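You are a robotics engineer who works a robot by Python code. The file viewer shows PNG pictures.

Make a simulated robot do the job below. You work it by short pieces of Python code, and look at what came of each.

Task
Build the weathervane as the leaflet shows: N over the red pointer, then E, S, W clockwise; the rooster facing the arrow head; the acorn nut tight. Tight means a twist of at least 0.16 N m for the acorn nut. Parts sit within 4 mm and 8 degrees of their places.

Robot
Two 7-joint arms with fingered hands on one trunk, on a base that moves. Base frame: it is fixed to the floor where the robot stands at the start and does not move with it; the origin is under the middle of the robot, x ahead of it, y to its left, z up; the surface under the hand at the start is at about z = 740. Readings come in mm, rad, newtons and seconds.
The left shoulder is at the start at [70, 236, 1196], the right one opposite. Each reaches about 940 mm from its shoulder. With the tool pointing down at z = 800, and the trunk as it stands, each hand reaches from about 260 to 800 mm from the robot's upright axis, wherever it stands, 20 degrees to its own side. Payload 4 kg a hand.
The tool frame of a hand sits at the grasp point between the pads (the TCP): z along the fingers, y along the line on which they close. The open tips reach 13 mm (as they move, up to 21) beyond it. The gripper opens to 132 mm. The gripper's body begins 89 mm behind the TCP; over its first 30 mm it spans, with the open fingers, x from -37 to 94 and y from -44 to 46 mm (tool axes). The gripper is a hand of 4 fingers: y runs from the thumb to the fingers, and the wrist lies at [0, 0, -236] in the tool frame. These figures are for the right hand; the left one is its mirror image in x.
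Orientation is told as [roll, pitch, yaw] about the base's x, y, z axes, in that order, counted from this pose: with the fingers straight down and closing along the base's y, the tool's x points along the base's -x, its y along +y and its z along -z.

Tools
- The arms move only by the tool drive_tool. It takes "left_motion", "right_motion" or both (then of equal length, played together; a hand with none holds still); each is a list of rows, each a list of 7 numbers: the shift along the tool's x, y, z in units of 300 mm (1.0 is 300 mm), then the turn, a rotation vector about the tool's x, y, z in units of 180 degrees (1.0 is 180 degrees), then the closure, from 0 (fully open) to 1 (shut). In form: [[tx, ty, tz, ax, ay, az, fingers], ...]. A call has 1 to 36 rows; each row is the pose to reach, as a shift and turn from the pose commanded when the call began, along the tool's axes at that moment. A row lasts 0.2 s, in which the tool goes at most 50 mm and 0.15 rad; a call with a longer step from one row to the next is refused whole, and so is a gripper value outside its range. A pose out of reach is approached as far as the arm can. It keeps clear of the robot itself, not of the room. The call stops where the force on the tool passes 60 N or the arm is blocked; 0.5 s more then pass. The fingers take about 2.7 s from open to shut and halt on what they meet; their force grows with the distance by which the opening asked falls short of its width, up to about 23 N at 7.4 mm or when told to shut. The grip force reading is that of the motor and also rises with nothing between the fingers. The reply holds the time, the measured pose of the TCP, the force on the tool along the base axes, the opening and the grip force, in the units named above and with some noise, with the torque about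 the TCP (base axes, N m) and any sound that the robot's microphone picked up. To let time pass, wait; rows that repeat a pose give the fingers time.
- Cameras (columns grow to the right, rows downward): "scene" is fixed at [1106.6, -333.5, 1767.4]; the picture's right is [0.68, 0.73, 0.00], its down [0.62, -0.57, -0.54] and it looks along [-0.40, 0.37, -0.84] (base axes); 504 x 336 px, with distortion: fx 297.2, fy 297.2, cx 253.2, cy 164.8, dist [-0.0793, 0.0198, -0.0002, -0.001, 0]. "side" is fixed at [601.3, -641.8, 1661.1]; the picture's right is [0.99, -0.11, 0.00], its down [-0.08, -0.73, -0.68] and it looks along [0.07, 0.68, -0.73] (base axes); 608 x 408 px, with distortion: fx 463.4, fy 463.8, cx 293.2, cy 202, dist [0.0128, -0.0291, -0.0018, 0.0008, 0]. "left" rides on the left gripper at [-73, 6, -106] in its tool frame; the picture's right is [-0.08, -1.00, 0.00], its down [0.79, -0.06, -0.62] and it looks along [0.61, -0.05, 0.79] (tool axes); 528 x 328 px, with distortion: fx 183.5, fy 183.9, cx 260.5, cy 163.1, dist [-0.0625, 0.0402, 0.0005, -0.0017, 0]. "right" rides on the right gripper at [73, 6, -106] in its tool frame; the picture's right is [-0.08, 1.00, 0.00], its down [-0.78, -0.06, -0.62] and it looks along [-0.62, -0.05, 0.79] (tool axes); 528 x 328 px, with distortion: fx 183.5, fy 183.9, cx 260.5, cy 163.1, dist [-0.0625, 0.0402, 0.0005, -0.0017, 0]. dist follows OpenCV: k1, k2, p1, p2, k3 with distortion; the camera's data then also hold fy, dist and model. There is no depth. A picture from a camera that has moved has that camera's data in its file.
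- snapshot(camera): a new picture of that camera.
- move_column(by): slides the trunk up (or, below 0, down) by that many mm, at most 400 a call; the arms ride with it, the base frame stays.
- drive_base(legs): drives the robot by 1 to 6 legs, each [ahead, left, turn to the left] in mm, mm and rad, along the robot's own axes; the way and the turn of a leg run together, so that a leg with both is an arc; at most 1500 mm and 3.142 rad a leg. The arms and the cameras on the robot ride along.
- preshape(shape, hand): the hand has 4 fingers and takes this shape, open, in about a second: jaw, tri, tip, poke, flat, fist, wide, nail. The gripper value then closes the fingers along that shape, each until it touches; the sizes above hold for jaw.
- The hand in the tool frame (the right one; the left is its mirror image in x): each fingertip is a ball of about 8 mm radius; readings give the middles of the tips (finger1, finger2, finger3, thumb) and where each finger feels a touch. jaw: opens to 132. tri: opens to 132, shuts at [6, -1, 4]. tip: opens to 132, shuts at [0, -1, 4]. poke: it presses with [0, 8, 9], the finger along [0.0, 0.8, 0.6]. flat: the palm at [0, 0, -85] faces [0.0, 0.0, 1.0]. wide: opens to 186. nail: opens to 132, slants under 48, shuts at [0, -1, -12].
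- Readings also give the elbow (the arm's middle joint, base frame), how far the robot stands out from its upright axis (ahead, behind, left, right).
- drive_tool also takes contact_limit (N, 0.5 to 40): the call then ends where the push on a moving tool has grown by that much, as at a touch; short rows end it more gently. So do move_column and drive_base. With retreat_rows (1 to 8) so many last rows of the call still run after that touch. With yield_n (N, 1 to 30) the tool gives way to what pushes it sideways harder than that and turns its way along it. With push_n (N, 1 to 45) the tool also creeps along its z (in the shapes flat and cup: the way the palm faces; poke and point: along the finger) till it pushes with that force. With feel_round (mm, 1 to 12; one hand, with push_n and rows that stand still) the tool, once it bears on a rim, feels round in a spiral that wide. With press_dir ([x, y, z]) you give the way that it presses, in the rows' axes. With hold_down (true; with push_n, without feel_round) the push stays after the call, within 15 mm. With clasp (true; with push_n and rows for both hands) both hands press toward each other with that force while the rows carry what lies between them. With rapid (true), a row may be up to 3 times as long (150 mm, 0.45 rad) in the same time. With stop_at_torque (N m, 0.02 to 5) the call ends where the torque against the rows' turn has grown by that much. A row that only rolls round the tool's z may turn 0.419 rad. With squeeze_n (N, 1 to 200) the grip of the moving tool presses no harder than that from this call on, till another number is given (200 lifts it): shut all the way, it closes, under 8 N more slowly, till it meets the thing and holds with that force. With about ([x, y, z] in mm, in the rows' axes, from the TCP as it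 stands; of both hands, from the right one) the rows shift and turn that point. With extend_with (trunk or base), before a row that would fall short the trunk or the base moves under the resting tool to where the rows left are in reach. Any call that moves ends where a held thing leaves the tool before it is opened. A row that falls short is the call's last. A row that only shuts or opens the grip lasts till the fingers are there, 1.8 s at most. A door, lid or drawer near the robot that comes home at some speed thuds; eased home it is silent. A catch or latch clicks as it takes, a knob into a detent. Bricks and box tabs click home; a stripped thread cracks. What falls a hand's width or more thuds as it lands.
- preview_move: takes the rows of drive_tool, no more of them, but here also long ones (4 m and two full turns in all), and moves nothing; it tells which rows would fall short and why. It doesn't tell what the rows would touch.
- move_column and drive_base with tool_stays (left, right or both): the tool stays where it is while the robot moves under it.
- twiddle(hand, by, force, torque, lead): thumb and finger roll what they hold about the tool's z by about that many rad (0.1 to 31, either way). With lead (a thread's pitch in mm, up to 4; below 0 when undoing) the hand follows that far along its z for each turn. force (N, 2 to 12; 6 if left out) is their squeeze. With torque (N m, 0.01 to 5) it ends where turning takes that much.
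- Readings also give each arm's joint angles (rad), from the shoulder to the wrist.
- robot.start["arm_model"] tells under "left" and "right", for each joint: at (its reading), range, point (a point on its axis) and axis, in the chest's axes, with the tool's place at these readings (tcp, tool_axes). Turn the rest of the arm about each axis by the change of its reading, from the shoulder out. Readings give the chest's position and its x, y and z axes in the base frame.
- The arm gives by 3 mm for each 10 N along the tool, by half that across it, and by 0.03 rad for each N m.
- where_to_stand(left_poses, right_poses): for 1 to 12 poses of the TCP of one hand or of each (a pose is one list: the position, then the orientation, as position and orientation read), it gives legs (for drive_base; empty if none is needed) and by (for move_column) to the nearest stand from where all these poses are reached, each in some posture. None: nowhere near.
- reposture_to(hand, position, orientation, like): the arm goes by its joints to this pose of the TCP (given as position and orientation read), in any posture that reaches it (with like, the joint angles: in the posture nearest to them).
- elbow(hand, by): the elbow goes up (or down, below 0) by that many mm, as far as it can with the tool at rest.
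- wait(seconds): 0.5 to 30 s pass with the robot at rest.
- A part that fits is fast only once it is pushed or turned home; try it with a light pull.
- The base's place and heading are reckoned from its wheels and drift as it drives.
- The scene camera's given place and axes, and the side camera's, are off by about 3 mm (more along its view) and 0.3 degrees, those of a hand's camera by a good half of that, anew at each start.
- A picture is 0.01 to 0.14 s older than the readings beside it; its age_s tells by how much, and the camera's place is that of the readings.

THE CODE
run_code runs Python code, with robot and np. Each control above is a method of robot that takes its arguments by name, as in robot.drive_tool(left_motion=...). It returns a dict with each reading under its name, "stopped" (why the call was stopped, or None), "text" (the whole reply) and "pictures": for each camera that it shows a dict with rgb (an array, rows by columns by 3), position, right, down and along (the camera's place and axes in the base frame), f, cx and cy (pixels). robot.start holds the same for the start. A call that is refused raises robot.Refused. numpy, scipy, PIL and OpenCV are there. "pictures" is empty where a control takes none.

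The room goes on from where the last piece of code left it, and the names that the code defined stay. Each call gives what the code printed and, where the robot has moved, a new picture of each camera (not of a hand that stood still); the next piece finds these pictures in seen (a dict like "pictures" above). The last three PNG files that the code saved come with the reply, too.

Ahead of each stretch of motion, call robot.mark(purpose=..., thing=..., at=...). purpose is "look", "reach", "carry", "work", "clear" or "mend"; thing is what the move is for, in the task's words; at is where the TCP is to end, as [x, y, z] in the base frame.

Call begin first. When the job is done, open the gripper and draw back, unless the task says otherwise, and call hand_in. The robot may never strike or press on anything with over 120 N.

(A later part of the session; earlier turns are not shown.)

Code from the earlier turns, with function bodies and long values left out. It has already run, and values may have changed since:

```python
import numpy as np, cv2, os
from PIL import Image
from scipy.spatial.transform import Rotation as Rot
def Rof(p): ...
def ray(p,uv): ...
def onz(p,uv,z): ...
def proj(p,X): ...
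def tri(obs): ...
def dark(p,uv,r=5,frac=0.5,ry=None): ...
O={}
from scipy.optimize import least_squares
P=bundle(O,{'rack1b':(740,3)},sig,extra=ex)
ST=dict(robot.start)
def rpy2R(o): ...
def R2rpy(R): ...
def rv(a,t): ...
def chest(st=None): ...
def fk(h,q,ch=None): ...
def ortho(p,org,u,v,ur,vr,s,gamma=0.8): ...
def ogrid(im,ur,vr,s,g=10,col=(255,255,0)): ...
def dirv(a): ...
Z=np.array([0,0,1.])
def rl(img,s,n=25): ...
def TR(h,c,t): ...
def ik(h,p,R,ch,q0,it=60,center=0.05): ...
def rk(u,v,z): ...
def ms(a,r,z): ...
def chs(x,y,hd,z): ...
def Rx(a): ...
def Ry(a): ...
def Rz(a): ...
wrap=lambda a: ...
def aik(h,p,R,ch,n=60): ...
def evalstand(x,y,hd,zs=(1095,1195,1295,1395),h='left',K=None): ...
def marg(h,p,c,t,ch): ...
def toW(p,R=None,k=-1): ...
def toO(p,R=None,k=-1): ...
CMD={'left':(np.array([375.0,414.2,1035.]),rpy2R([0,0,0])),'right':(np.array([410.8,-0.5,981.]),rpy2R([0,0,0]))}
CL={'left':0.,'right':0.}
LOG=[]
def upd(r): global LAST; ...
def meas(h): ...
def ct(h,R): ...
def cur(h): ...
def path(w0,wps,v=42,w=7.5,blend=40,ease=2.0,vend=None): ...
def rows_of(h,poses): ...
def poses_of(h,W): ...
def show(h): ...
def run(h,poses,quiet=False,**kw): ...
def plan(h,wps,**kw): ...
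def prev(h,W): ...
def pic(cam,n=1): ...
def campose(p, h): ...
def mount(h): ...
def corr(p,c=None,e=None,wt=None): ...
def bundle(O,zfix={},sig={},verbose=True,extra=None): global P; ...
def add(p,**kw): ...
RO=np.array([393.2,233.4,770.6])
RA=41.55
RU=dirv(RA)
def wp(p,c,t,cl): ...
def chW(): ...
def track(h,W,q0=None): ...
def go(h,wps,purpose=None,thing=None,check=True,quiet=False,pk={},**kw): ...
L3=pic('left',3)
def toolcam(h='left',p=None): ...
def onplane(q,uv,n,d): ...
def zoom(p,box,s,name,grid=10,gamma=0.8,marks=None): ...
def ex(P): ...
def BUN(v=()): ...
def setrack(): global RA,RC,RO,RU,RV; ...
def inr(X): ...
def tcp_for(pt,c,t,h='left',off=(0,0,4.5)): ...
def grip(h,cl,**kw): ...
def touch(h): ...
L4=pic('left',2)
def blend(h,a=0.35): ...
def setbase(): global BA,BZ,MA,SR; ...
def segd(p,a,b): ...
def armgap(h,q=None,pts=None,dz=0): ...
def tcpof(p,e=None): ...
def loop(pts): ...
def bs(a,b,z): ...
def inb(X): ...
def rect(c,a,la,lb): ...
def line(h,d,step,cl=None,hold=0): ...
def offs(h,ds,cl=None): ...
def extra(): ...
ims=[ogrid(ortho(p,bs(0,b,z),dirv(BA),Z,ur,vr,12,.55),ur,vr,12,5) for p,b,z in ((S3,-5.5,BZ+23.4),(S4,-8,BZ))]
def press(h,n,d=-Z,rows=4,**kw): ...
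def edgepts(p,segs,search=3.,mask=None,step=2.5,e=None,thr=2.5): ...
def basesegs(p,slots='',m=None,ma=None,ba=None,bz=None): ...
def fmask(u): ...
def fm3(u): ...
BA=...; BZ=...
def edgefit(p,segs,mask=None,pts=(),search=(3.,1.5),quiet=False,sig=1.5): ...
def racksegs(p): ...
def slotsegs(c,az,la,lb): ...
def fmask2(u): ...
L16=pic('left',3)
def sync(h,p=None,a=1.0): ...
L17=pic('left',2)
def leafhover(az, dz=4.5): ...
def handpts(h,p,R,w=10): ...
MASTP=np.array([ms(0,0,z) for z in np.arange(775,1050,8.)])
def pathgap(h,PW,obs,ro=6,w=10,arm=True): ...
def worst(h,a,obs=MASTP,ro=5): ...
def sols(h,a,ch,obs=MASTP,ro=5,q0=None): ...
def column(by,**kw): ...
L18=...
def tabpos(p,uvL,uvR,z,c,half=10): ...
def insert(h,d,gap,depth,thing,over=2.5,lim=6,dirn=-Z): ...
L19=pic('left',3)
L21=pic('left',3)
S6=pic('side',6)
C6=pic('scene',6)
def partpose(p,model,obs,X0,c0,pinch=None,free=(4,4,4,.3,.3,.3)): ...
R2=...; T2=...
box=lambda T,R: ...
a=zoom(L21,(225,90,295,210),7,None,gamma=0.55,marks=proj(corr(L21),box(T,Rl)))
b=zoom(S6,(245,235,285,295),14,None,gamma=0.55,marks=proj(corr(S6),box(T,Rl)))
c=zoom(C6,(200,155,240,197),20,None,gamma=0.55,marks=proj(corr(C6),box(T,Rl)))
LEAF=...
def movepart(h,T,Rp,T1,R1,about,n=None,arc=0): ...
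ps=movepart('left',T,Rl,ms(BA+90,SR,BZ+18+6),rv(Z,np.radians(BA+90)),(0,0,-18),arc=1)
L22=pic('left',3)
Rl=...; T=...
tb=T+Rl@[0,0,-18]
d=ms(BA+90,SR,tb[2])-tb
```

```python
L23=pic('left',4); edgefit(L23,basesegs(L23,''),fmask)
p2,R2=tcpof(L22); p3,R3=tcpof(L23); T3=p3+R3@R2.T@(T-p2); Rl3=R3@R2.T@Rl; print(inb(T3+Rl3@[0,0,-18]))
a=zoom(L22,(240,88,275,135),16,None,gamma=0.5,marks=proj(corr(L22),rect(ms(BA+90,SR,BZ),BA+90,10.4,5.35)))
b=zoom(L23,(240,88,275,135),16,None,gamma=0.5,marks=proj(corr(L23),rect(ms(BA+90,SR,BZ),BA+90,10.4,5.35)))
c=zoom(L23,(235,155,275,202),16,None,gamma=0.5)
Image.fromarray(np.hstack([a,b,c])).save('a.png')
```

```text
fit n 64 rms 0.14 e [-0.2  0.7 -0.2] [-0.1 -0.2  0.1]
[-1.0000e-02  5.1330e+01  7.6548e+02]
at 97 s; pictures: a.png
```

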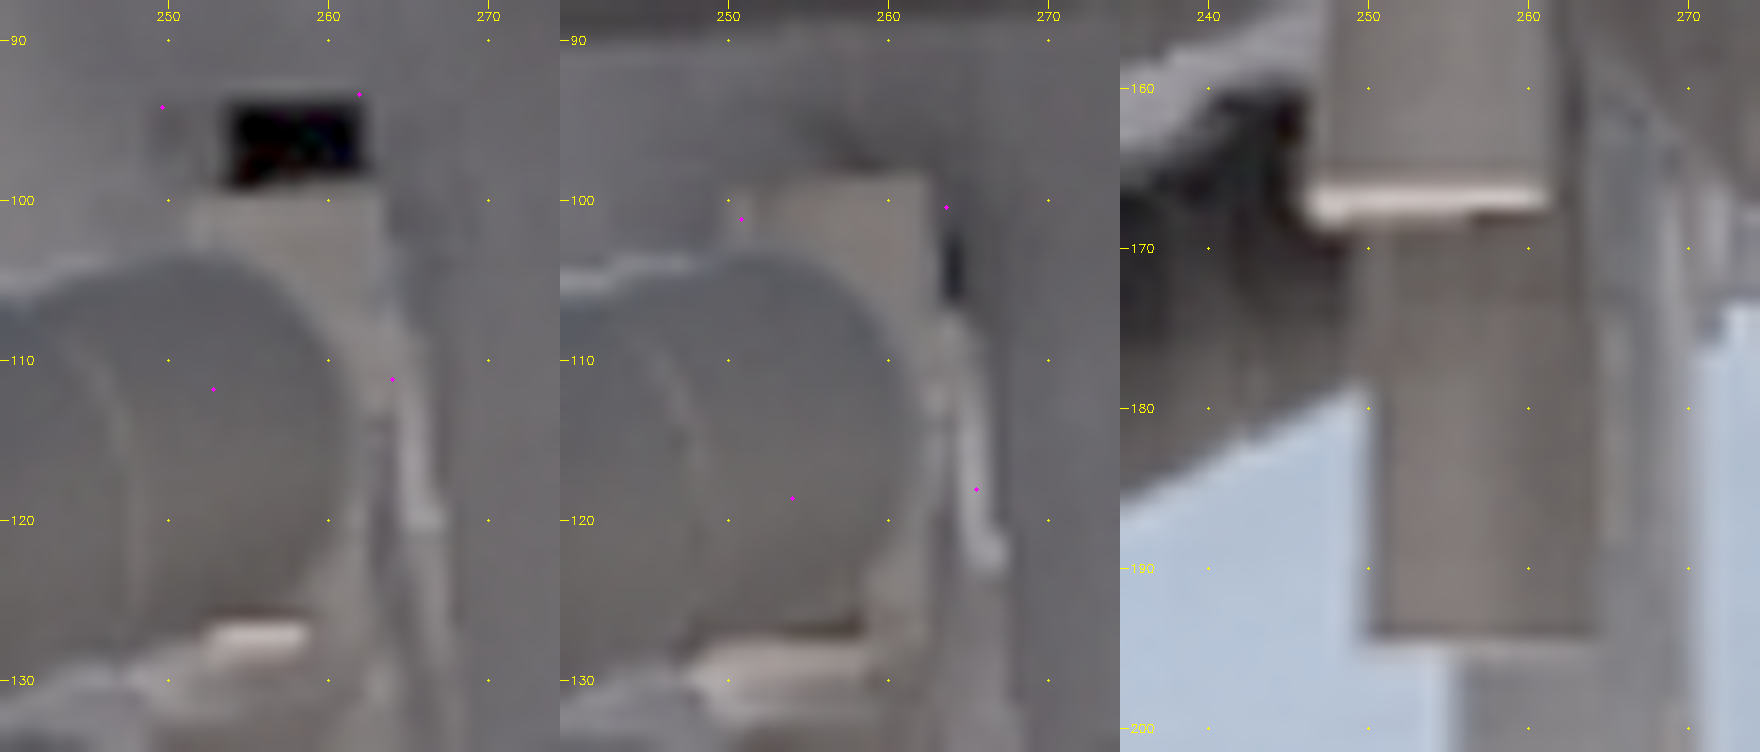

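```python
q=corr(L23); a,b=onz(q,(250.0,99.3),BZ),onz(q,(262.4,98.3),BZ); print(inb(a),inb(b))
T,Rl=partpose(L23,LEAF,{'topL':(249.8,194.8),'topR':(264.3,194.6),'upL':(245.8,168.3),'upR':(261.3,167.4),'tabL':(250,99.3),'tabR':(262.4,98.3)},ms(BA+90,SR,BZ+18),BA+90,free=(10,10,.3,.5,.5,.5))
tb=T+Rl@[0,0,-18]; print(inb(tb))
T1=ms(BA+90,SR-0.2,BZ+18+1.5); R1=rv(Z,np.radians(BA+90))
ps=movepart('left',T,Rl,T1,R1,(0,0,-18),n=3,arc=1)
p,R,cl=ps[-1]; ps+=[(p-Z*z,R,cl) for z in (1,2.5,4.5,7,10,13.5,16.5,18.5,20,21.5,21.5,21.5)]
robot.mark(purpose='mend',thing='third leaf into its slot',at=[float(a) for a in toO(p-Z*19.5)])
z0=ST['left_position'][2]; r=run('left',ps,contact_limit=5); extra(); print(z0-ST['left_position'][2])
```

```text
[ -5.78  64.51 768.83] [  4.52  64.76 768.83]
  resid [[0.3, 1.7], [-0.3, 1.3], [0.2, -0.8], [-0.2, -0.7], [0.2, -0.2], [-0.3, -0.2]] sd [0.2 0.3 0.2] [0.3 0.2 0.7]
  rot deg (part axes) [1.5 0.1 0.6] pinch in part [ 6.4 -2.  28.6]
[-7.0000e-01  5.3730e+01  7.6755e+02]
left t=100.6 p [603.3 -27.9 801.4] c,t 97.4 -22.1 F [1.4, -2.4, 3.9] T [-0.05, -0.02, 0.03] w 4.0 g 14.9 stop: None
    ['left_mean force: [1.47, -1.64, 3.45]']
16.800000000000068
at 101 s; pictures: scene, left, side
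```

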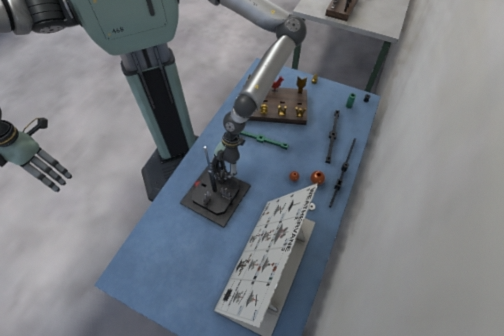

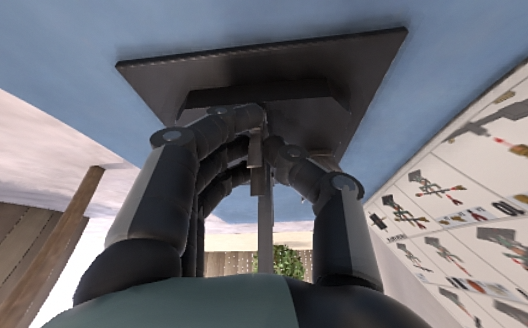

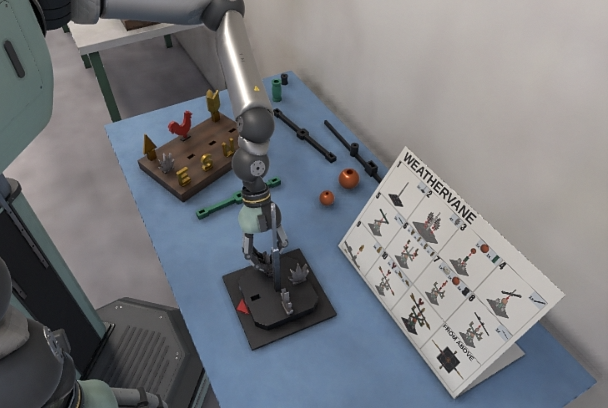

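```python
L24=pic('left',6)
robot.mark(purpose='clear',thing='third leaf',at=[float(a) for a in toO(cur('left')[:3]+Z*80)])
r=grip('left',0.78,quiet=True); sync('left',None,1.)
c0=cur('left')
W=[wp(c0[:3]+Z*60+dirv(BA+90)*35,c0[3],-18,.7),wp([500,130,940],160,-10,.3),wp(rk(34,70,185),215,-10,0)]
r=go('left',W,'reach','fourth leaf in the rack',pk=dict(blend=[40,100],v=38)); print(ST['left_joint angles'])
r=upd(robot.preshape(shape='tip',hand='left')); CL['left']=0; print(ST['left_fingertips'],ST['left_width']); sync('left',None,.7)
S7=pic('side',4)
b=zoom(S7,(250,245,320,326),9,'b.png',gamma=.6,marks=proj(corr(S7),rect(ms(BA+90,SR,BZ),BA+90,14,7)+[ms(BA+90,SR,BZ+62.6)]))
lo=P['lfTL']; lu=P['lfTR']-P['lfTL']; lv=P['lfBL']-P['lfTL']; print(np.linalg.norm(lu),np.linalg.norm(lv))
lu/=np.linalg.norm(lu); lv/=np.linalg.norm(lv)
ims=[ortho(p,lo,lu,-lv,(0,320),(-300,-115),4,1.0) for p in (L24,L22)]
Image.fromarray(np.vstack(ims)).save('a.png')
```

```text
{'left_fingertips': [[-22.7, 21.1, 6.9], [-0.4, 23.0, 5.9], [22.6, 22.2, 4.6], [0.6, -23.1, 4.0]]} {}
  sync [-1.8 -1.2  2. ] [ 1.6 -1.4  0.8]
NOT RUN: left hand would fall short: row 12, 13, 14, 15, 16, 17, 18, 19, 20 (row 12: joint 4, 5 at its end (1 is at the shoulder); short by 17.0 mm and 0.087 rad; no clear posture reaches the last pose from here; it does with the base -71.0 mm ahead and -71.0 to the left and the trunk moved by -300.0; it does with the tool turned by [-0.297, 0.436, 0.0] rad about the base axes; with extend_with the robot looks for a place from which the rows are in reach)
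left fingertips at the last pose, as now bent (base frame): [[371.0, 279.0, 945.0], [390.0, 291.0, 950.0], [408.0, 305.0, 954.0], [364.0, 329.0, 951.0]]
Traceback (most recent call last):
  File "code56", line 7, in <module>
    r=go('left',W,'reach','fourth leaf in the rack',pk=dict(blend=[40,100],v=38)); print(ST['left_joint angles'])
  File "code19", line 19, in go
    if not t.startswith('every row is in reach'): print('NOT RUN:',t); raise RuntimeError('reach')
                                                                       ^^^^^^^^^^^^^^^^^^^^^^^^^^^
RuntimeError: reach
at 103 s; pictures: scene, left, side
```

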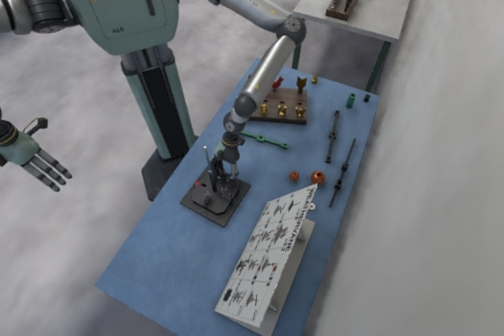

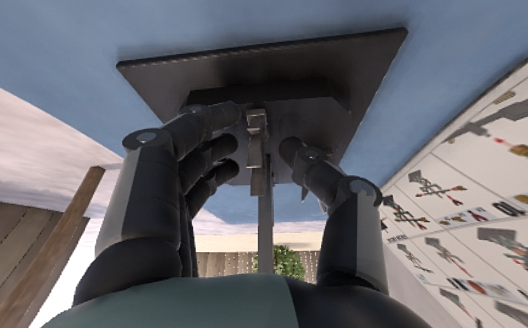

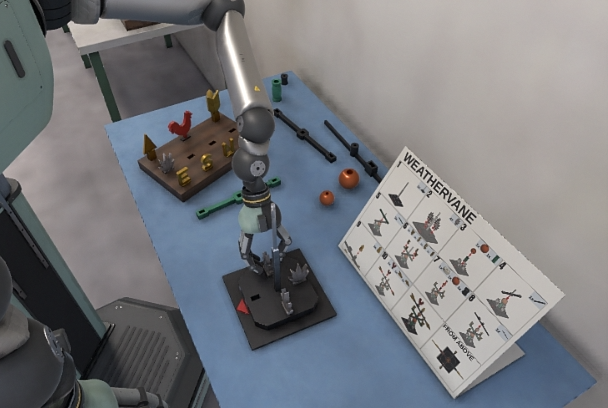

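```python
def mb(h,p,c,t,ch,br=None):
    Q,m,E,J=aik(h,p,TR(h,c,t),ch,40)
    k=Q[:,4]<0.3 if len(m) else []
    return round(float(m[k].max()),2) if len(m) and k.any() else -1
for z in (1320,1385,1450):
    ch=chs(95,20,-19.5,z)
    for nm,p,c,t in [('leaf1',rk(34,99,34),41.5,-10),('leaf1',rk(34,99,34),41.5,-20),('leaf1',rk(34,99,34),221.5,-10),('E',rk(34,25,34),41.5,0),('E',rk(34,25,34),41.5,-20),('E',rk(34,25,34),221.5,20),('N',ms(BA+180,52,802),BA+180,-10),('N',ms(BA+180,52,802),BA+180,-20)]:
        print(z,nm,c.__round__(),t,[mb('left',p+Z*dz,c,t,ch) for dz in (0,50,110)],end=' | ')
    print()
lo=P['lfTL']; lu=P['lfTR']-P['lfTL']; lv=P['lfBL']-P['lfTL']; print(np.linalg.norm(lu),np.linalg.norm(lv))
lu/=np.linalg.norm(lu); lv/=np.linalg.norm(lv)
Image.fromarray(ortho(L24,lo,lu,-lv,(0,320),(-300,-115),4,1.0)).save('a.png')
```

```text
1320 leaf1 42 -10 [0.23, 0.12, -1] | 1320 leaf1 42 -20 [0.34, 0.23, 0.1] | 1320 leaf1 222 -10 [0.12, -1, -1] | 1320 E 42 0 [0.19, 0.05, -1] | 1320 E 42 -20 [0.38, 0.25, 0.13] | 1320 E 222 20 [0.38, 0.25, 0.13] | 1320 N 198 -10 [0.38, 0.38, 0.38] | 1320 N 198 -20 [0.3, 0.3, 0.3] | 
1385 leaf1 42 -10 [0.41, 0.27, 0.13] | 1385 leaf1 42 -20 [0.53, 0.38, 0.24] | 1385 leaf1 222 -10 [0.29, 0.16, -1] | 1385 E 42 0 [0.38, 0.23, 0.06] | 1385 E 42 -20 [0.56, 0.42, 0.26] | 1385 E 222 20 [0.56, 0.42, 0.26] | 1385 N 198 -10 [0.45, 0.38, 0.38] | 1385 N 198 -20 [0.5, 0.33, 0.3] | 
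1450 leaf1 42 -10 [0.62, 0.46, 0.28] | 1450 leaf1 42 -20 [0.75, 0.57, 0.39] | 1450 leaf1 222 -10 [0.5, 0.33, 0.18] | 1450 E 42 0 [0.59, 0.43, 0.25] | 1450 E 42 -20 [0.76, 0.6, 0.44] | 1450 E 222 20 [0.76, 0.6, 0.44] | 1450 N 198 -10 [0.54, 0.48, 0.38] | 1450 N 198 -20 [0.57, 0.56, 0.35] | 
418.89107789847975 303.078652774342
at 103 s; pictures: a.png
```

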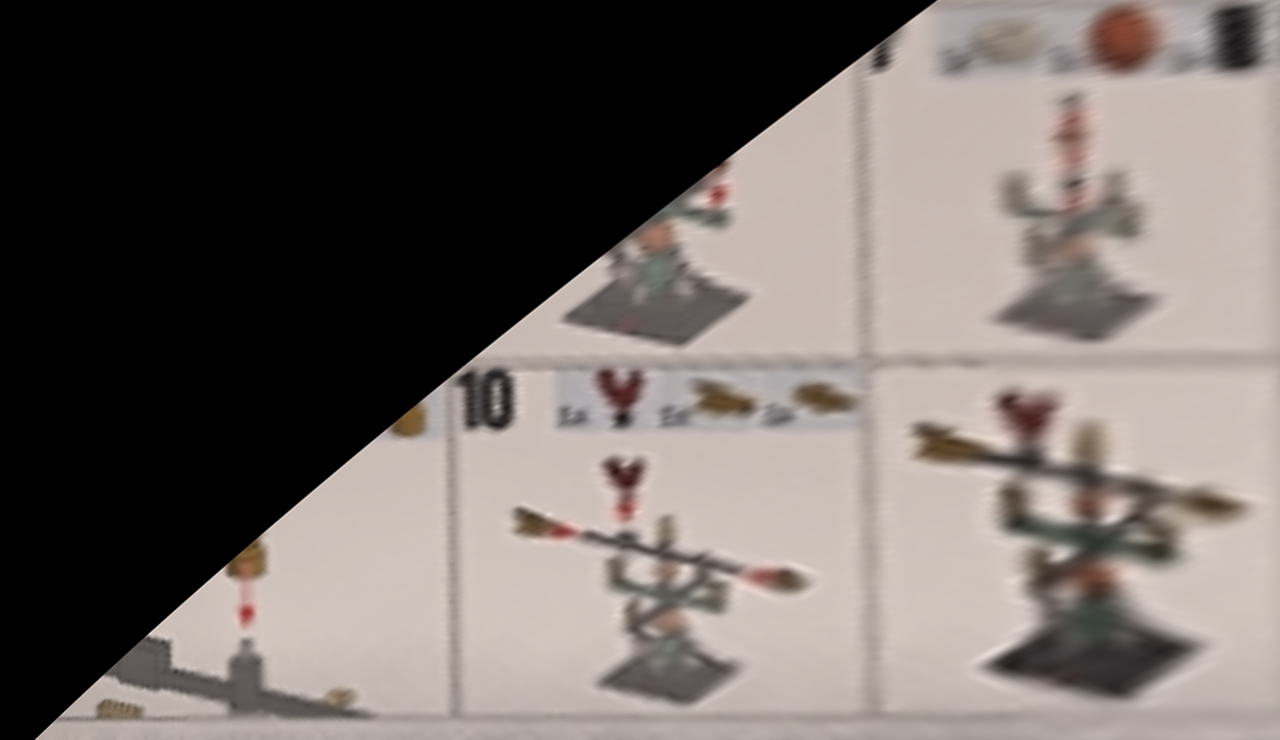

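```python
robot.mark(purpose='clear',thing='third leaf',at=[float(a) for a in toO(cur('left')[:3]+Z*80)])
column(80)
c0=cur('left')
W=[wp(c0[:3]+Z*35+dirv(BA+90)*90,90,-20,.5),wp(rk(50,60,160),RA+5,-20,0)]
r=go('left',W,'reach','fourth leaf in the rack',pk=dict(blend=[80],v=38)); print(ST['left_joint angles'])
r=upd(robot.preshape(shape='tip',hand='left')); CL['left']=0; print(ST['left_fingertips'],ST['left_width']); sync('left',None,.7)
S7=pic('side',4)
b=zoom(S7,(250,245,320,326),8,'b.png',gamma=.6,marks=proj(corr(S7),rect(ms(BA+90,SR,BZ),BA+90,14,7)+[ms(BA+90,SR,BZ+62.6)]))
zoom(S7,(110,20,240,170),6,'a.png',gamma=.6)
```

```text
column None [98.6, 22.5, 1399.8]
left t=107.5 p [392.3 312.7 931.4] c,t 46.5 -20.1 F [0.7, 0.7, 0.4] T [0.02, -0.03, 0.01] w 83.2 g 0.2 stop: None
[1.155, 1.756, -1.922, 2.255, -0.92, -0.037, -1.639]
[[-22.9, 100.6, -11.0], [0.0, 73.6, 4.7], [23.0, 100.1, -9.7], [-0.3, -76.0, 4.5]] 132.0
  sync [1.8 2.6 0.1] [0.5 3.4 0.3]
at 108 s; pictures: scene, right, left, side, b.png, a.png
```

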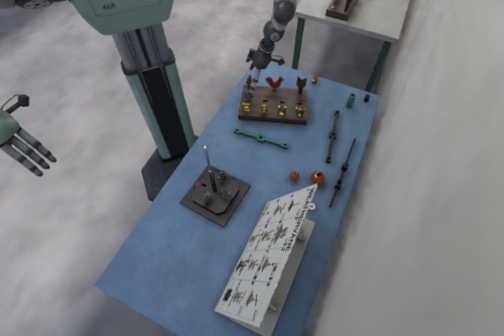

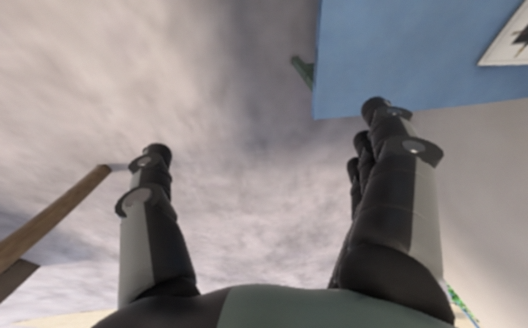

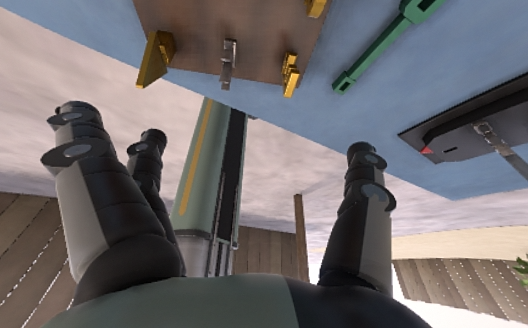

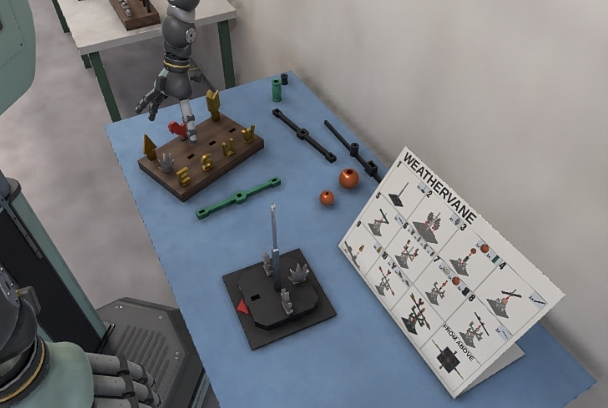

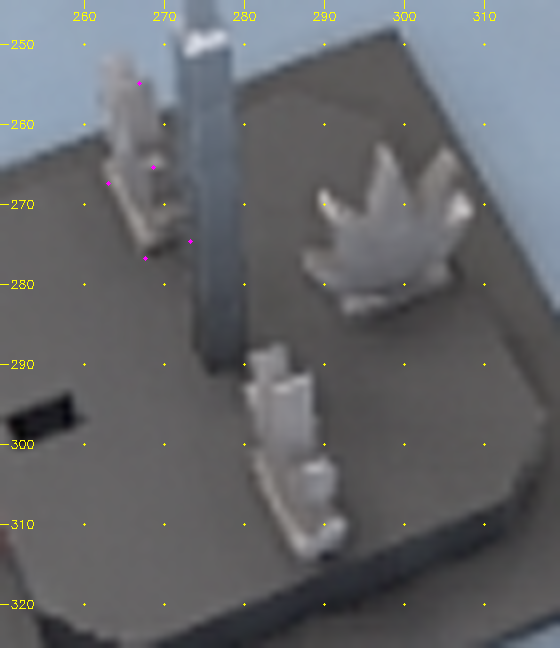

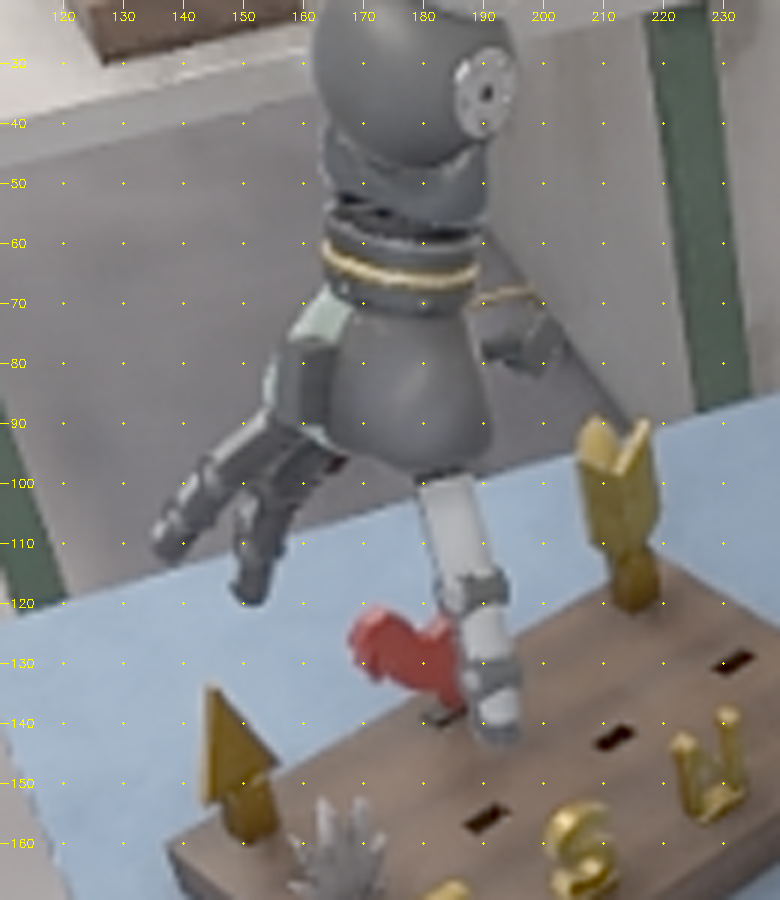

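```python
C2_=RA+180
g=tcp_for(rk(34,99,27),C2_,-10)
W=[wp(rk(85,85,135),140,-10,.55),wp(rk(55,97,108),C2_,-10,.8),wp(g+Z*45,C2_,-10,.8),wp(g+Z*12,C2_,-10,.8)]
r=go('left',W,'reach','fourth leaf in the rack',pk=dict(blend=[100,30,20],v=36,w=8)); print(ST['left_joint angles'],ST['left_fingertips'])
def fmask3(u): return (u[1]>85 and u[0]<400) or u[1]>230
L25=pic('left',3); edgefit(L25,racksegs(L25),fmask3); print(inr(tcpof(L25)[0]),inr(cur('left')[:3]),inr(toW(*meas('left'))[0]))
zoom(L25,(220,70,320,190),6,'a.png',marks=proj(corr(L25),rect(rk(114,99,0),RA,10.5,5.4)+rect(rk(34,99,0),RA,14,7)+rect(rk(34,99,62.6),RA,.1,4.6)+rect(rk(34,99,50.6),RA,17.2,4.6)))
```

```text
left t=114.8 p [352.3 328.2 814.2] c,t -138.9 -10.1 F [-0.2, 0.0, -0.5] T [-0.02, -0.01, 0.03] w 27.9 g 0.1 stop: None
[0.691, 1.382, -2.135, 2.218, -0.103, -0.953, 1.229] [[-22.9, 99.4, -9.6], [-0.3, 20.4, 4.7], [22.8, 102.4, -11.5], [0.0, -22.4, 2.9]]
  fit n 5 rms 0.37 e [-0.   0.7  0.3] [-0.4  0.1 -0.2]
[33. 97. 42.] [33.2 99.  43.4] [32.9 97.8 42.7]
at 115 s; pictures: scene, left, side, a.png
```

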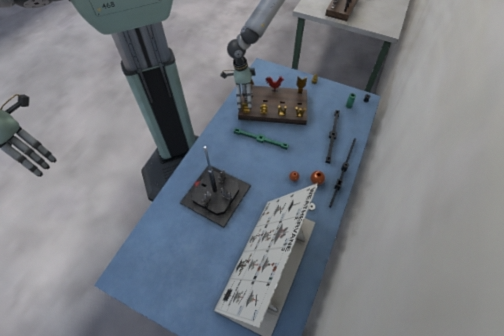

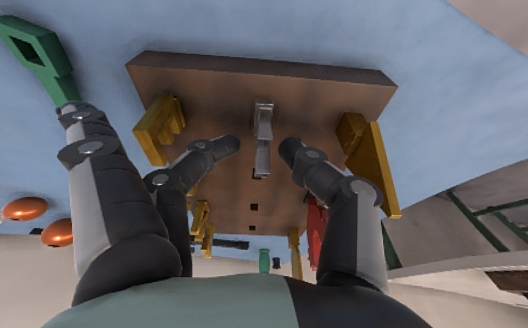

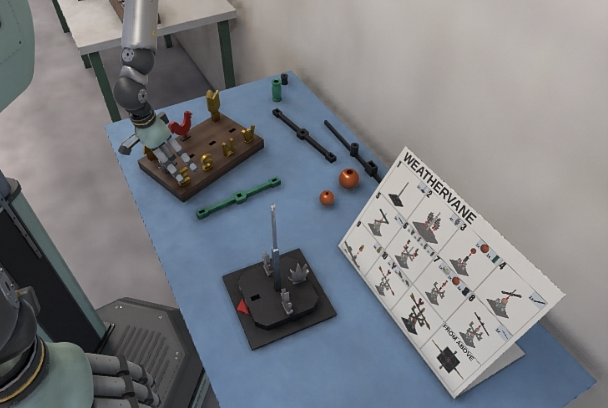

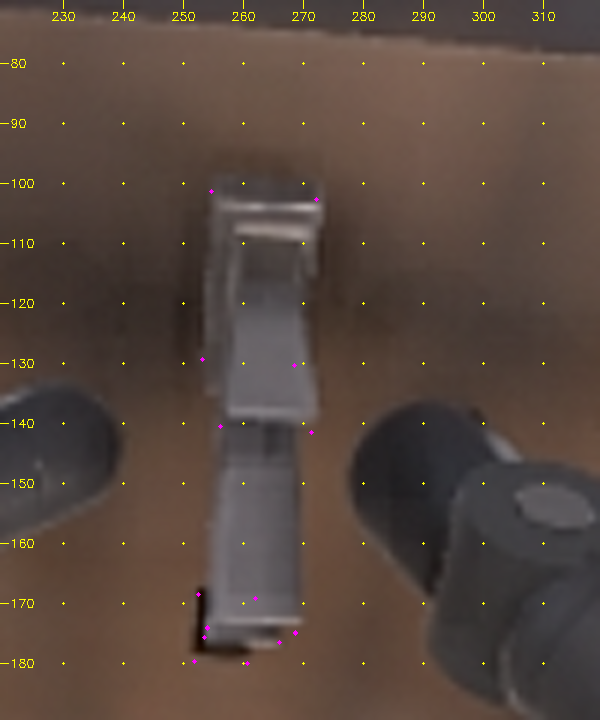

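```python
sync('left',L25)
g=tcp_for(rk(33,98.2,26.5),C2_,-10)
r=go('left',[wp(g,C2_,-10,.85)],pk=dict(v=12),check=False)
r=grip('left',1.0,squeeze_n=200); sync('left',None,.5)
L26=pic('left',2); gz=(toW(*meas('left'))[0][2]+tcpof(L26)[0][2]+LOG[-2]['left_position'][2])/3-RO[2]; print('grasp height',gz)
TABT=np.array([-5.3,-1.5,0])+[0,0,gz+18-.5]
hs=leafhover(180,7); c0=cur('left')
W=[wp(c0[:3]+Z*55,C2_,-10,1),wp(rk(80,70,135),C2_,-10,1),wp(hs+dirv(BA+180)*60+dirv(BA+90)*110+Z*90,BA+185,-10,1),wp(hs+dirv(BA+180)*8+Z*60,BA+180,-10,1),wp(hs,BA+180,-10,1)]
r=go('left',W,'carry','fourth leaf to the slot by the red pointer',pk=dict(blend=[25,60,80,25],v=36))
print(ST['left_joint angles'],armgap('left',dz=-30)); touch('left')
def fmask4(u): return (u[1]>95 and u[0]<135) or (u[1]>130 and u[0]<400) or u[1]>230 or (u[1]>97 and 245<u[0]<280)
L27=pic('left',3); edgefit(L27,basesegs(L27,''),fmask4); sync('left',L27)
p,R=tcpof(L27); print('tab',inb(p+R@TABT))
a=zoom(L26,(235,90,290,205),8,None,gamma=0.55); b=zoom(L27,(235,90,290,205),8,None,gamma=0.55,marks=proj(corr(L27),rect(ms(BA+180,SR,BZ),BA+180,10.4,5.35)[:2]+rect(p+R@TABT,BA+180,10,5)[:2]))
Image.fromarray(np.hstack([a,b])).save('a.png')
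```

```text
sync [ 1.  -1.5 -1.2] [ 0.1 -2.7 -4.4]
left t=115.8 p [351.6 327.3 803.1] c,t -138.3 -10.0 F [-0.3, 0.5, -0.6] T [0.04, -0.06, 0.01] w 19.4 g 0.1 stop: None
left t=116.9 p [351.3 328.4 803.2] c,t -138.3 -10.0 F [-0.1, 0.0, -0.3] T [0.0, -0.02, 0.01] w 4.9 g 23.3 stop: None
{'left_fingertips': [[-22.6, 98.4, -8.0], [-0.9, 9.3, 5.2], [23.1, 99.2, -8.8], [0.3, -12.0, 2.8]], 'left_touch': [None, [-0.3, 4.7, 5.4], None, [-0.4, -4.9, 3.1]]} {}
  sync [-0.2  0.3  0.8] [ 0.3 -0.3  5.2]
grasp height 31.529790365724466
left t=122.1 p [ 567.1 -102.1  825.3] c,t -161.7 -9.8 F [-0.1, -0.1, 0.3] T [0.02, -0.01, 0.0] w 5.8 g 22.5 stop: None
[1.328, 0.082, -2.126, 1.4, -1.037, -0.305, 2.016] [246, 63, 56, 42, 28]
{'left_fingertips': [[-22.9, 77.7, 2.8], [-0.9, 9.3, 5.2], [22.6, 78.2, 4.4], [0.3, -10.5, 3.4]], 'left_touch': [None, [0.1, 5.2, 3.9], None, [0.0, -4.8, 3.6]]} {}
  fit n 64 rms 0.23 e [-1.1 -0.8  0.4] [ 1.3 -0.1 -0.9]
  sync [-2.5  0.8 -0.4] [-3.5  2.4  3.3]
tab [-54.44   1.57 775.14]
at 122 s; pictures: scene, left, side, a.png
```

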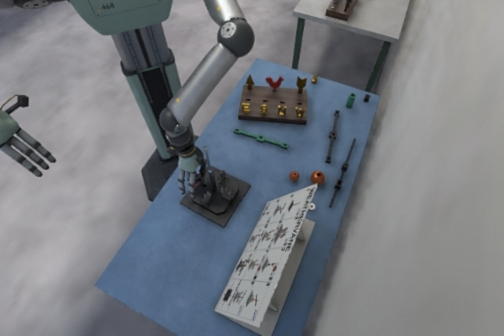

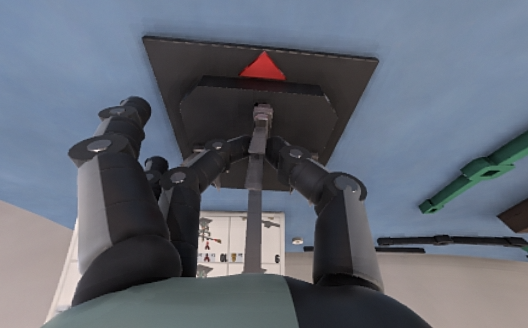

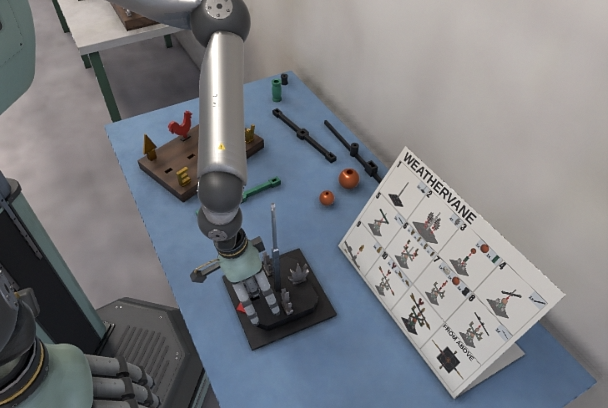

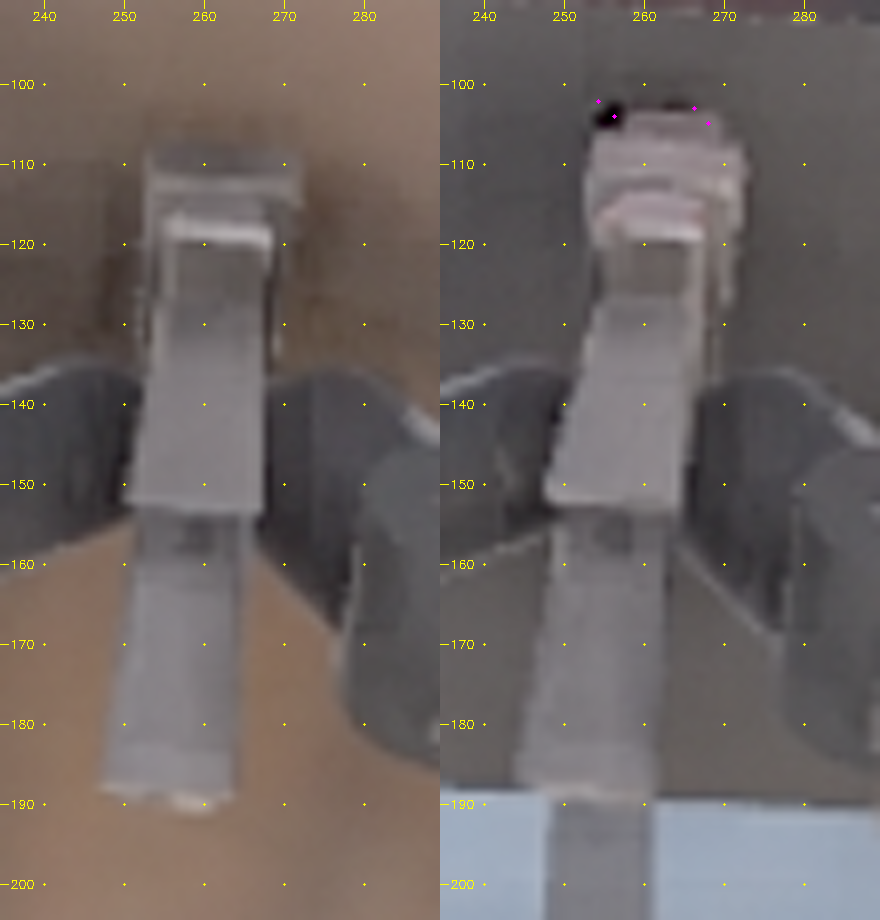

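```python
T,Rl=partpose(L27,LEAF,{'topL':(244.2,188.6),'topR':(260.8,189.6),'upL':(247.6,152.4),'upR':(264,153.4),'tabL':(257.4,103),'tabR':(269.4,103.6)},ms(BA+180,SR,BZ+24),BA+180,pinch=([0,-.3,4.3],np.array([0,0,27]),np.array([3,.8,.7])),free=(10,10,10,.5,.5,.5))
tb=T+Rl@[0,0,-18]; print(inb(tb))
def seat(h,T,Rp,T1,R1,depth,thing,about=(0,0,-18),gap=2.,over=2.2,lim=5,dirn=-Z,arc=0):
    """T1,R1: the part's final pose. Aligns it gap+depth before that, then goes in."""
    dirn=np.array(dirn,float)
    ps=movepart(h,T,Rp,T1-dirn*(depth+gap),R1,about,arc=arc); p,R,cl=ps[-1]; L=depth+gap
    ps+=[(p+dirn*z,R,cl) for z in [gap*.6,gap+.8,gap+3]+list(np.arange(gap+6.5,L-2.5,4))+[L-1.5,L+over*.4,L+over,L+over,L+over]]
    robot.mark(purpose='carry',thing=thing,at=[float(a) for a in toO(p+dirn*L)])
    r=run(h,ps,contact_limit=lim); extra(); left=(p+dirn*L-toW(*meas(h))[0])@dirn; print('  left to go %.1f'%left); return left
left=seat('left',T,Rl,ms(BA+180,SR,BZ),rv(Z,np.radians(BA+180)),18,'fourth leaf into its slot')
```

```text
resid [[0.7, -0.2], [-0.3, 0.3], [-0.1, -0.3], [-0.1, 0.2], [0.1, -0.2], [-0.1, 0.2]] sd [0.3 0.2 0.4] [0.2 0.3 0.6]
  rot deg (part axes) [-3.9  0.9  1.6] pinch in part [ 0.4 -0.5 26.9]
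[-55.8    2.74 775.58]
left t=124.8 p [ 571.5 -100.5  799.8] c,t -163.7 -9.1 F [-0.9, 0.0, 3.3] T [-0.01, 0.0, -0.04] w 5.8 g 23.0 stop: None
    ['left_mean force: [-0.17, -0.1, 2.76]']
  left to go -0.2
at 125 s; pictures: scene, left, side
```

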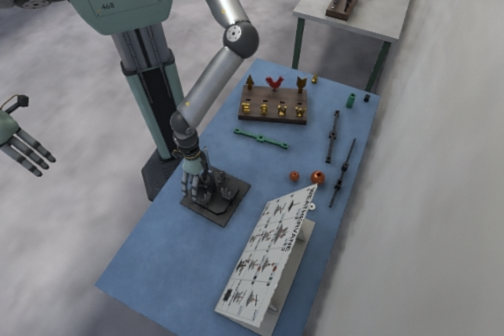

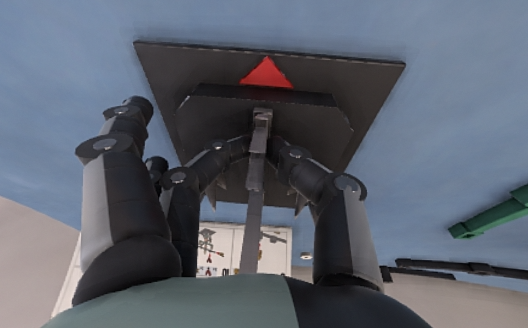

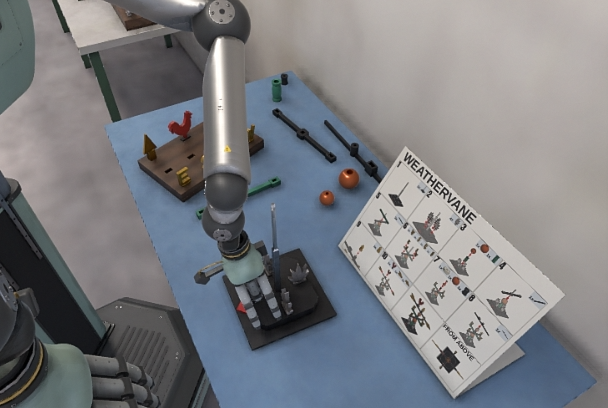

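```python
robot.mark(purpose='clear',thing='fourth leaf',at=[float(a) for a in toO(cur('left')[:3]+Z*80)])
r=grip('left',0.8,quiet=True); sync('left',None,1.)
c0=cur('left'); c0[3]%=360
GS=P['gsl'].copy(); print(GS)
g=tcp_for(GS-Z*9,50,55)
W=[wp(c0[:3]+Z*75+dirv(BA+180)*20,c0[3],-10,.78),wp([560,120,930],150,0,.7),wp([640,450,915],75,35,.6),wp(g-dirv(50)*45+Z*45,50,55,.55),wp(g-dirv(50)*18+Z*16,50,55,.55)]
PW=plan('left',W,blend=[30,120,100,30],v=40,w=8); print(len(PW),[a[2] for a in pathgap('left',PW,MASTP)])
r=go('left',W,'reach','green sleeve',pk=dict(blend=[30,120,100,30],v=40,w=8)); print(ST['left_joint angles'],ST['left_fingertips']); 
L28=pic('left',3); S8=pic('side',4); sync('left',L28,.8)
def circ(c,r,n=16): return [np.array(c)+dirv(a)*r for a in np.linspace(0,360,n,endpoint=False)]
zoom(L28,(200,60,330,200),6,'a.png',marks=proj(corr(L28),circ(GS,13.5)+circ(GS,8.5)+circ(GS*[1,1,0]+Z*741,13.5)))
zoom(S8,(245,245,320,326),7,'b.png',gamma=.6,marks=proj(corr(S8),[ms(BA+a,SR,BZ+62.6) for a in (0,90,180,270)]))
```

```text
{'left_fingertips': [[-23.1, 102.2, -11.9], [-0.5, 20.3, 5.1], [23.6, 101.8, -10.8], [0.3, -23.2, 3.8]]} {}
  sync [ 0.8 -0.9  1.6] [ 1.7  1.1 -4. ]
[683.15724733 680.32512236 809.19440744]
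26 [0.41, 0.41, 0.37, 0.41, 0.42, 0.39, 0.33, 0.31, 0.25, 0.23, 0.26, 0.23, 0.26, 0.24, 0.22, 0.18, 0.16, 0.18, 0.2, 0.18, 0.11, 0.57, 0.41, 0.29, 0.34, 0.38]
left t=133.2 p [670.6 664.3 818.4] c,t 49.8 55.0 F [0.2, -0.1, -0.2] T [0.01, 0.01, -0.02] w 58.4 g 0.0 stop: None
[0.806, 1.255, -2.126, 1.227, -0.005, -0.817, -1.892] [[-23.2, 101.8, -11.1], [-0.6, 37.4, 4.6], [23.2, 101.9, -11.8], [-0.3, -38.2, 2.3]]
  sync [ 1.6  0.3 -0.2] [-0.8 -0.6 -1.5]
at 133 s; pictures: scene, left, side, a.png, b.png
```

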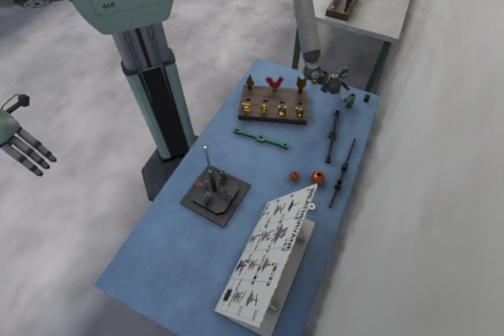

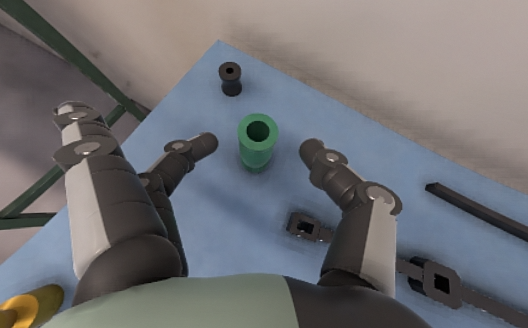

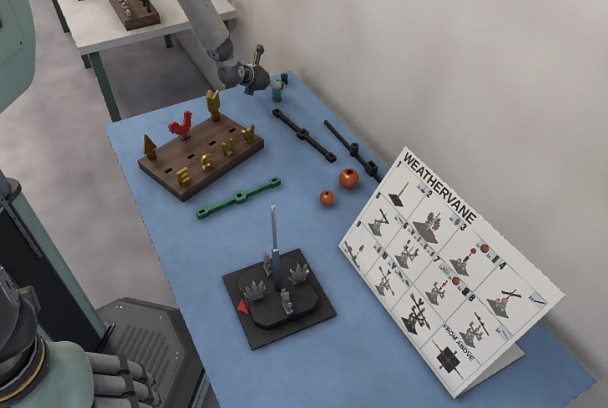

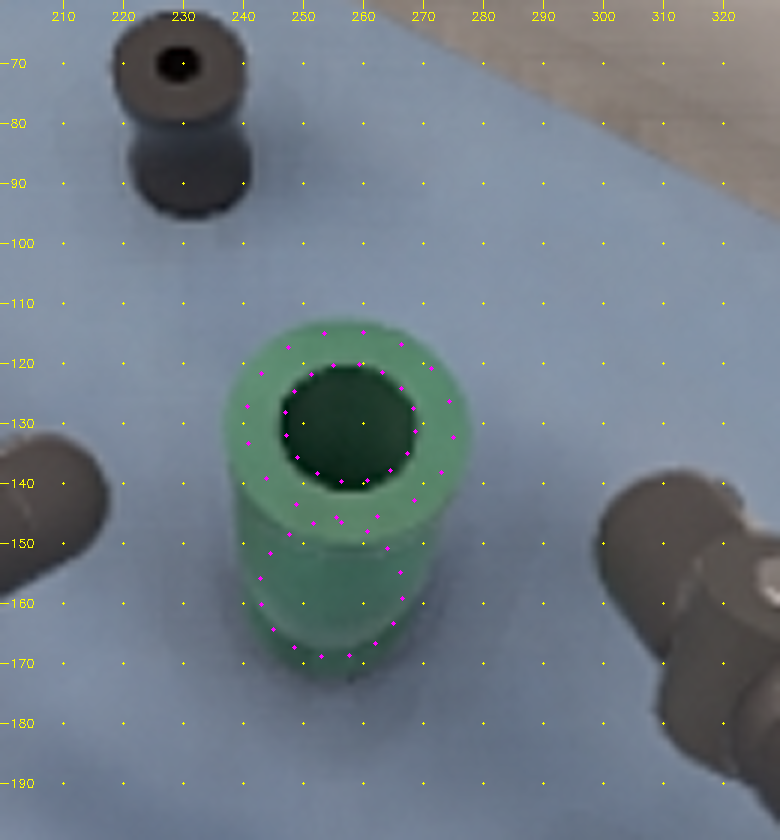

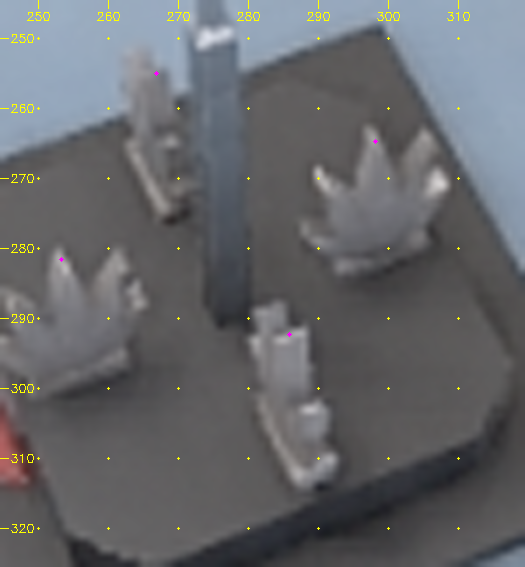

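```python
def retri(k,*new):
    for p,uv in new: O.setdefault(k,[]).append((p,tuple(uv)))
    A=np.zeros((3,3));b=np.zeros(3)
    for p,uv in O[k]:
        q=corr(p); o,d=ray(q,uv); dist=np.linalg.norm(P[k]-o) if k in P else 500
        w=1/((dist/q['f']*.35)**2+(.7**2 if p['cam'] in('left','right') else 1.0**2)); M=(np.eye(3)-np.outer(d,d))*w; A+=M; b+=M@o
    P[k]=np.linalg.solve(A,b); print(k,P[k].round(1),np.round([np.linalg.norm(proj(corr(p),P[k])[0]-uv) for p,uv in O[k]],1)); return P[k]
retri('gsl',(L28,(257.6,130.7))); retri('bsl',(L28,dark(L28,(229.2,70),6))); retri('b1',(L28,dark(L28,(305.5,226.5),11,ry=9))); retri('bc',(L28,dark(L28,(441.5,284),13,ry=12)))
GS=onz(corr(L28),(257.6,130.7),P['gsl'][2]); print(GS)
g=tcp_for(GS-Z*10,50,55,off=(0,-1,4))
r=go('left',[wp(g,50,55,.66)],pk=dict(v=14),check=False)
r=grip('left',1.0); sync('left',None,.5)
L29=pic('left',2)
c0=cur('left'); top=tcp_for(ms(0,0,1049+58+12),-27,55,off=(0,-1,4))
W=[wp(c0[:3]+Z*120,45,55,1),wp([740,330,1060],10,55,1),wp(top+Z*12+dirv(70)*70,-27,55,1),wp(top,-27,55,1)]
PW=plan('left',W,blend=[60,200,40],v=40); print([a[2] for a in pathgap('left',PW,MASTP)]); prev('left',PW)
zoom(L29,(215,90,305,200),5,'a.png')
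```

```text
gsl [682.8 680.1 809. ] [0.2 0.3 0.2 0.3]
bsl [717.6 776.5 766.6] [0.3 0.2 0.5 0.1]
b1 [677.  591.8 756.3] [0.  0.2 0.2 0.3]
bc [746.2 475.6 755.7] [0.1 0.2 0.2]
[682.57508925 679.94931253 809.02634793]
left t=134.6 p [679.  677.4 800.5] c,t 50.1 55.1 F [-0.6, 0.0, -0.7] T [-0.04, -0.01, 0.01] w 44.0 g 0.0 stop: None
left t=136.9 p [679.7 677.4 802.1] c,t 49.9 55.0 F [-0.2, 0.6, -0.4] T [-0.01, 0.0, 0.02] w 28.4 g 23.0 stop: None
{'left_fingertips': [[-23.0, 80.6, 2.8], [0.6, 20.8, 5.4], [22.7, 79.4, 2.6], [-0.1, -22.2, 2.9]], 'left_touch': [None, [0.6, 15.5, 5.2], None, [1.1, -15.9, 2.4]]} {}
  sync [-0.  -0.7  0.8] [ 0.1 -0.  -1.7]
[0.36, 0.31, 0.1, 0.4, 0.41, 0.34, 0.27, 0.16, 0.24, 0.34, 0.22, 0.34, 0.29, 0.24, 0.2, 0.16, 0.13, 0.1, 0.08, 0.07, 0.07, 0.08, 0.12, 0.16, 0.12]
25 rows: every row is in reach
left fingertips at the last pose, as now bent (base frame): [[669.0, -21.0, 1138.0], [631.0, -69.0, 1118.0], [645.0, -9.0, 1100.0], [610.0, -105.0, 1119.0]]
at 137 s; pictures: scene, left, side, a.png
```

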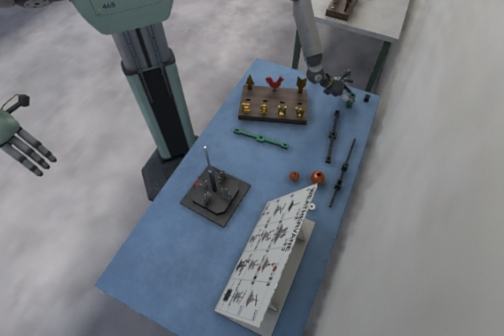

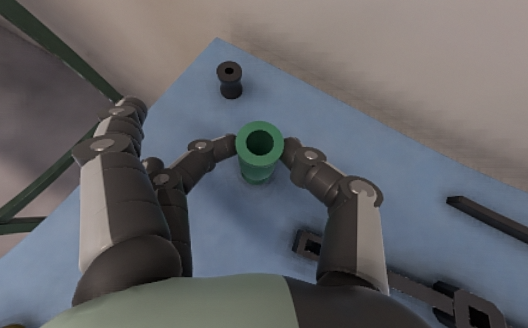

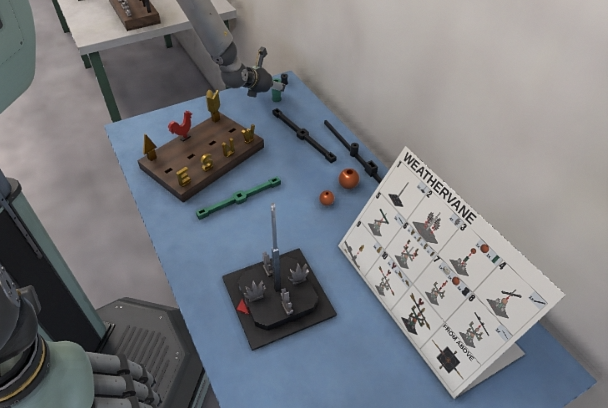

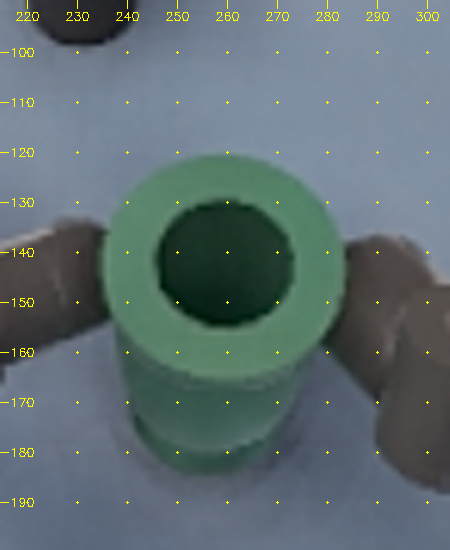

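```python
r=go('left',W,'carry','green sleeve onto the mast',pk=dict(blend=[60,200,40],v=40)); print(ST['left_joint angles']); touch('left')
L30=pic('left',3); S9=pic('side',4); C9=pic('scene',4)
def fmask5(u): return (u[1]>92 and 60<u[0]<400) or u[1]>235
sync('left',L30,.8)
p9,R9=tcpof(L29); p0,R0_=tcpof(L30); topT=R9.T@(onz(corr(L29),(259.6,142.2),809)-p9); upT=R9.T@Z; print(topT,upT)
tp=p0+R0_@topT; bt=tp-R0_@upT*68; print(inb(tp),inb(bt))
mk=circ(tp,16)+circ(bt,16)+[ms(0,0,z) for z in(1049,1000,917,BZ)]
a=zoom(L30,(215,100,305,260),5,None,marks=proj(corr(L30),mk)); b=zoom(S9,(250,140,300,220),10,None,marks=proj(corr(S9),mk)); c=zoom(C9,(180,110,225,160),16,None,marks=proj(corr(C9),mk))
Image.fromarray(np.hstack([a,b,c])).save('a.png')
```

```text
left t=143.1 p [ 617.4  -81.6 1122.2] c,t -26.9 54.9 F [0.8, -0.6, -0.2] T [-0.05, 0.01, -0.02] w 27.5 g 22.7 stop: None
[1.812, 0.293, -2.084, 2.32, -1.473, -1.035, -1.098]
{'left_fingertips': [[-22.7, 78.6, 3.5], [0.6, 20.8, 5.4], [22.8, 77.1, 3.9], [-0.1, -21.6, 1.7]], 'left_touch': [None, [-0.2, 15.1, 4.8], None, [0.1, -15.7, 1.1]]} {}
  sync [-1.4  0.6  0.6] [-2.3  0.6  1.5]
[-8.18730293  0.12649396 -2.64103591] [-0.81879202 -0.00092231 -0.57408952]
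[-7.40000e-01  2.66000e+00  1.13004e+03] [-7.10000e-01  2.44000e+00  1.06204e+03]
at 143 s; pictures: scene, left, side, a.png
```

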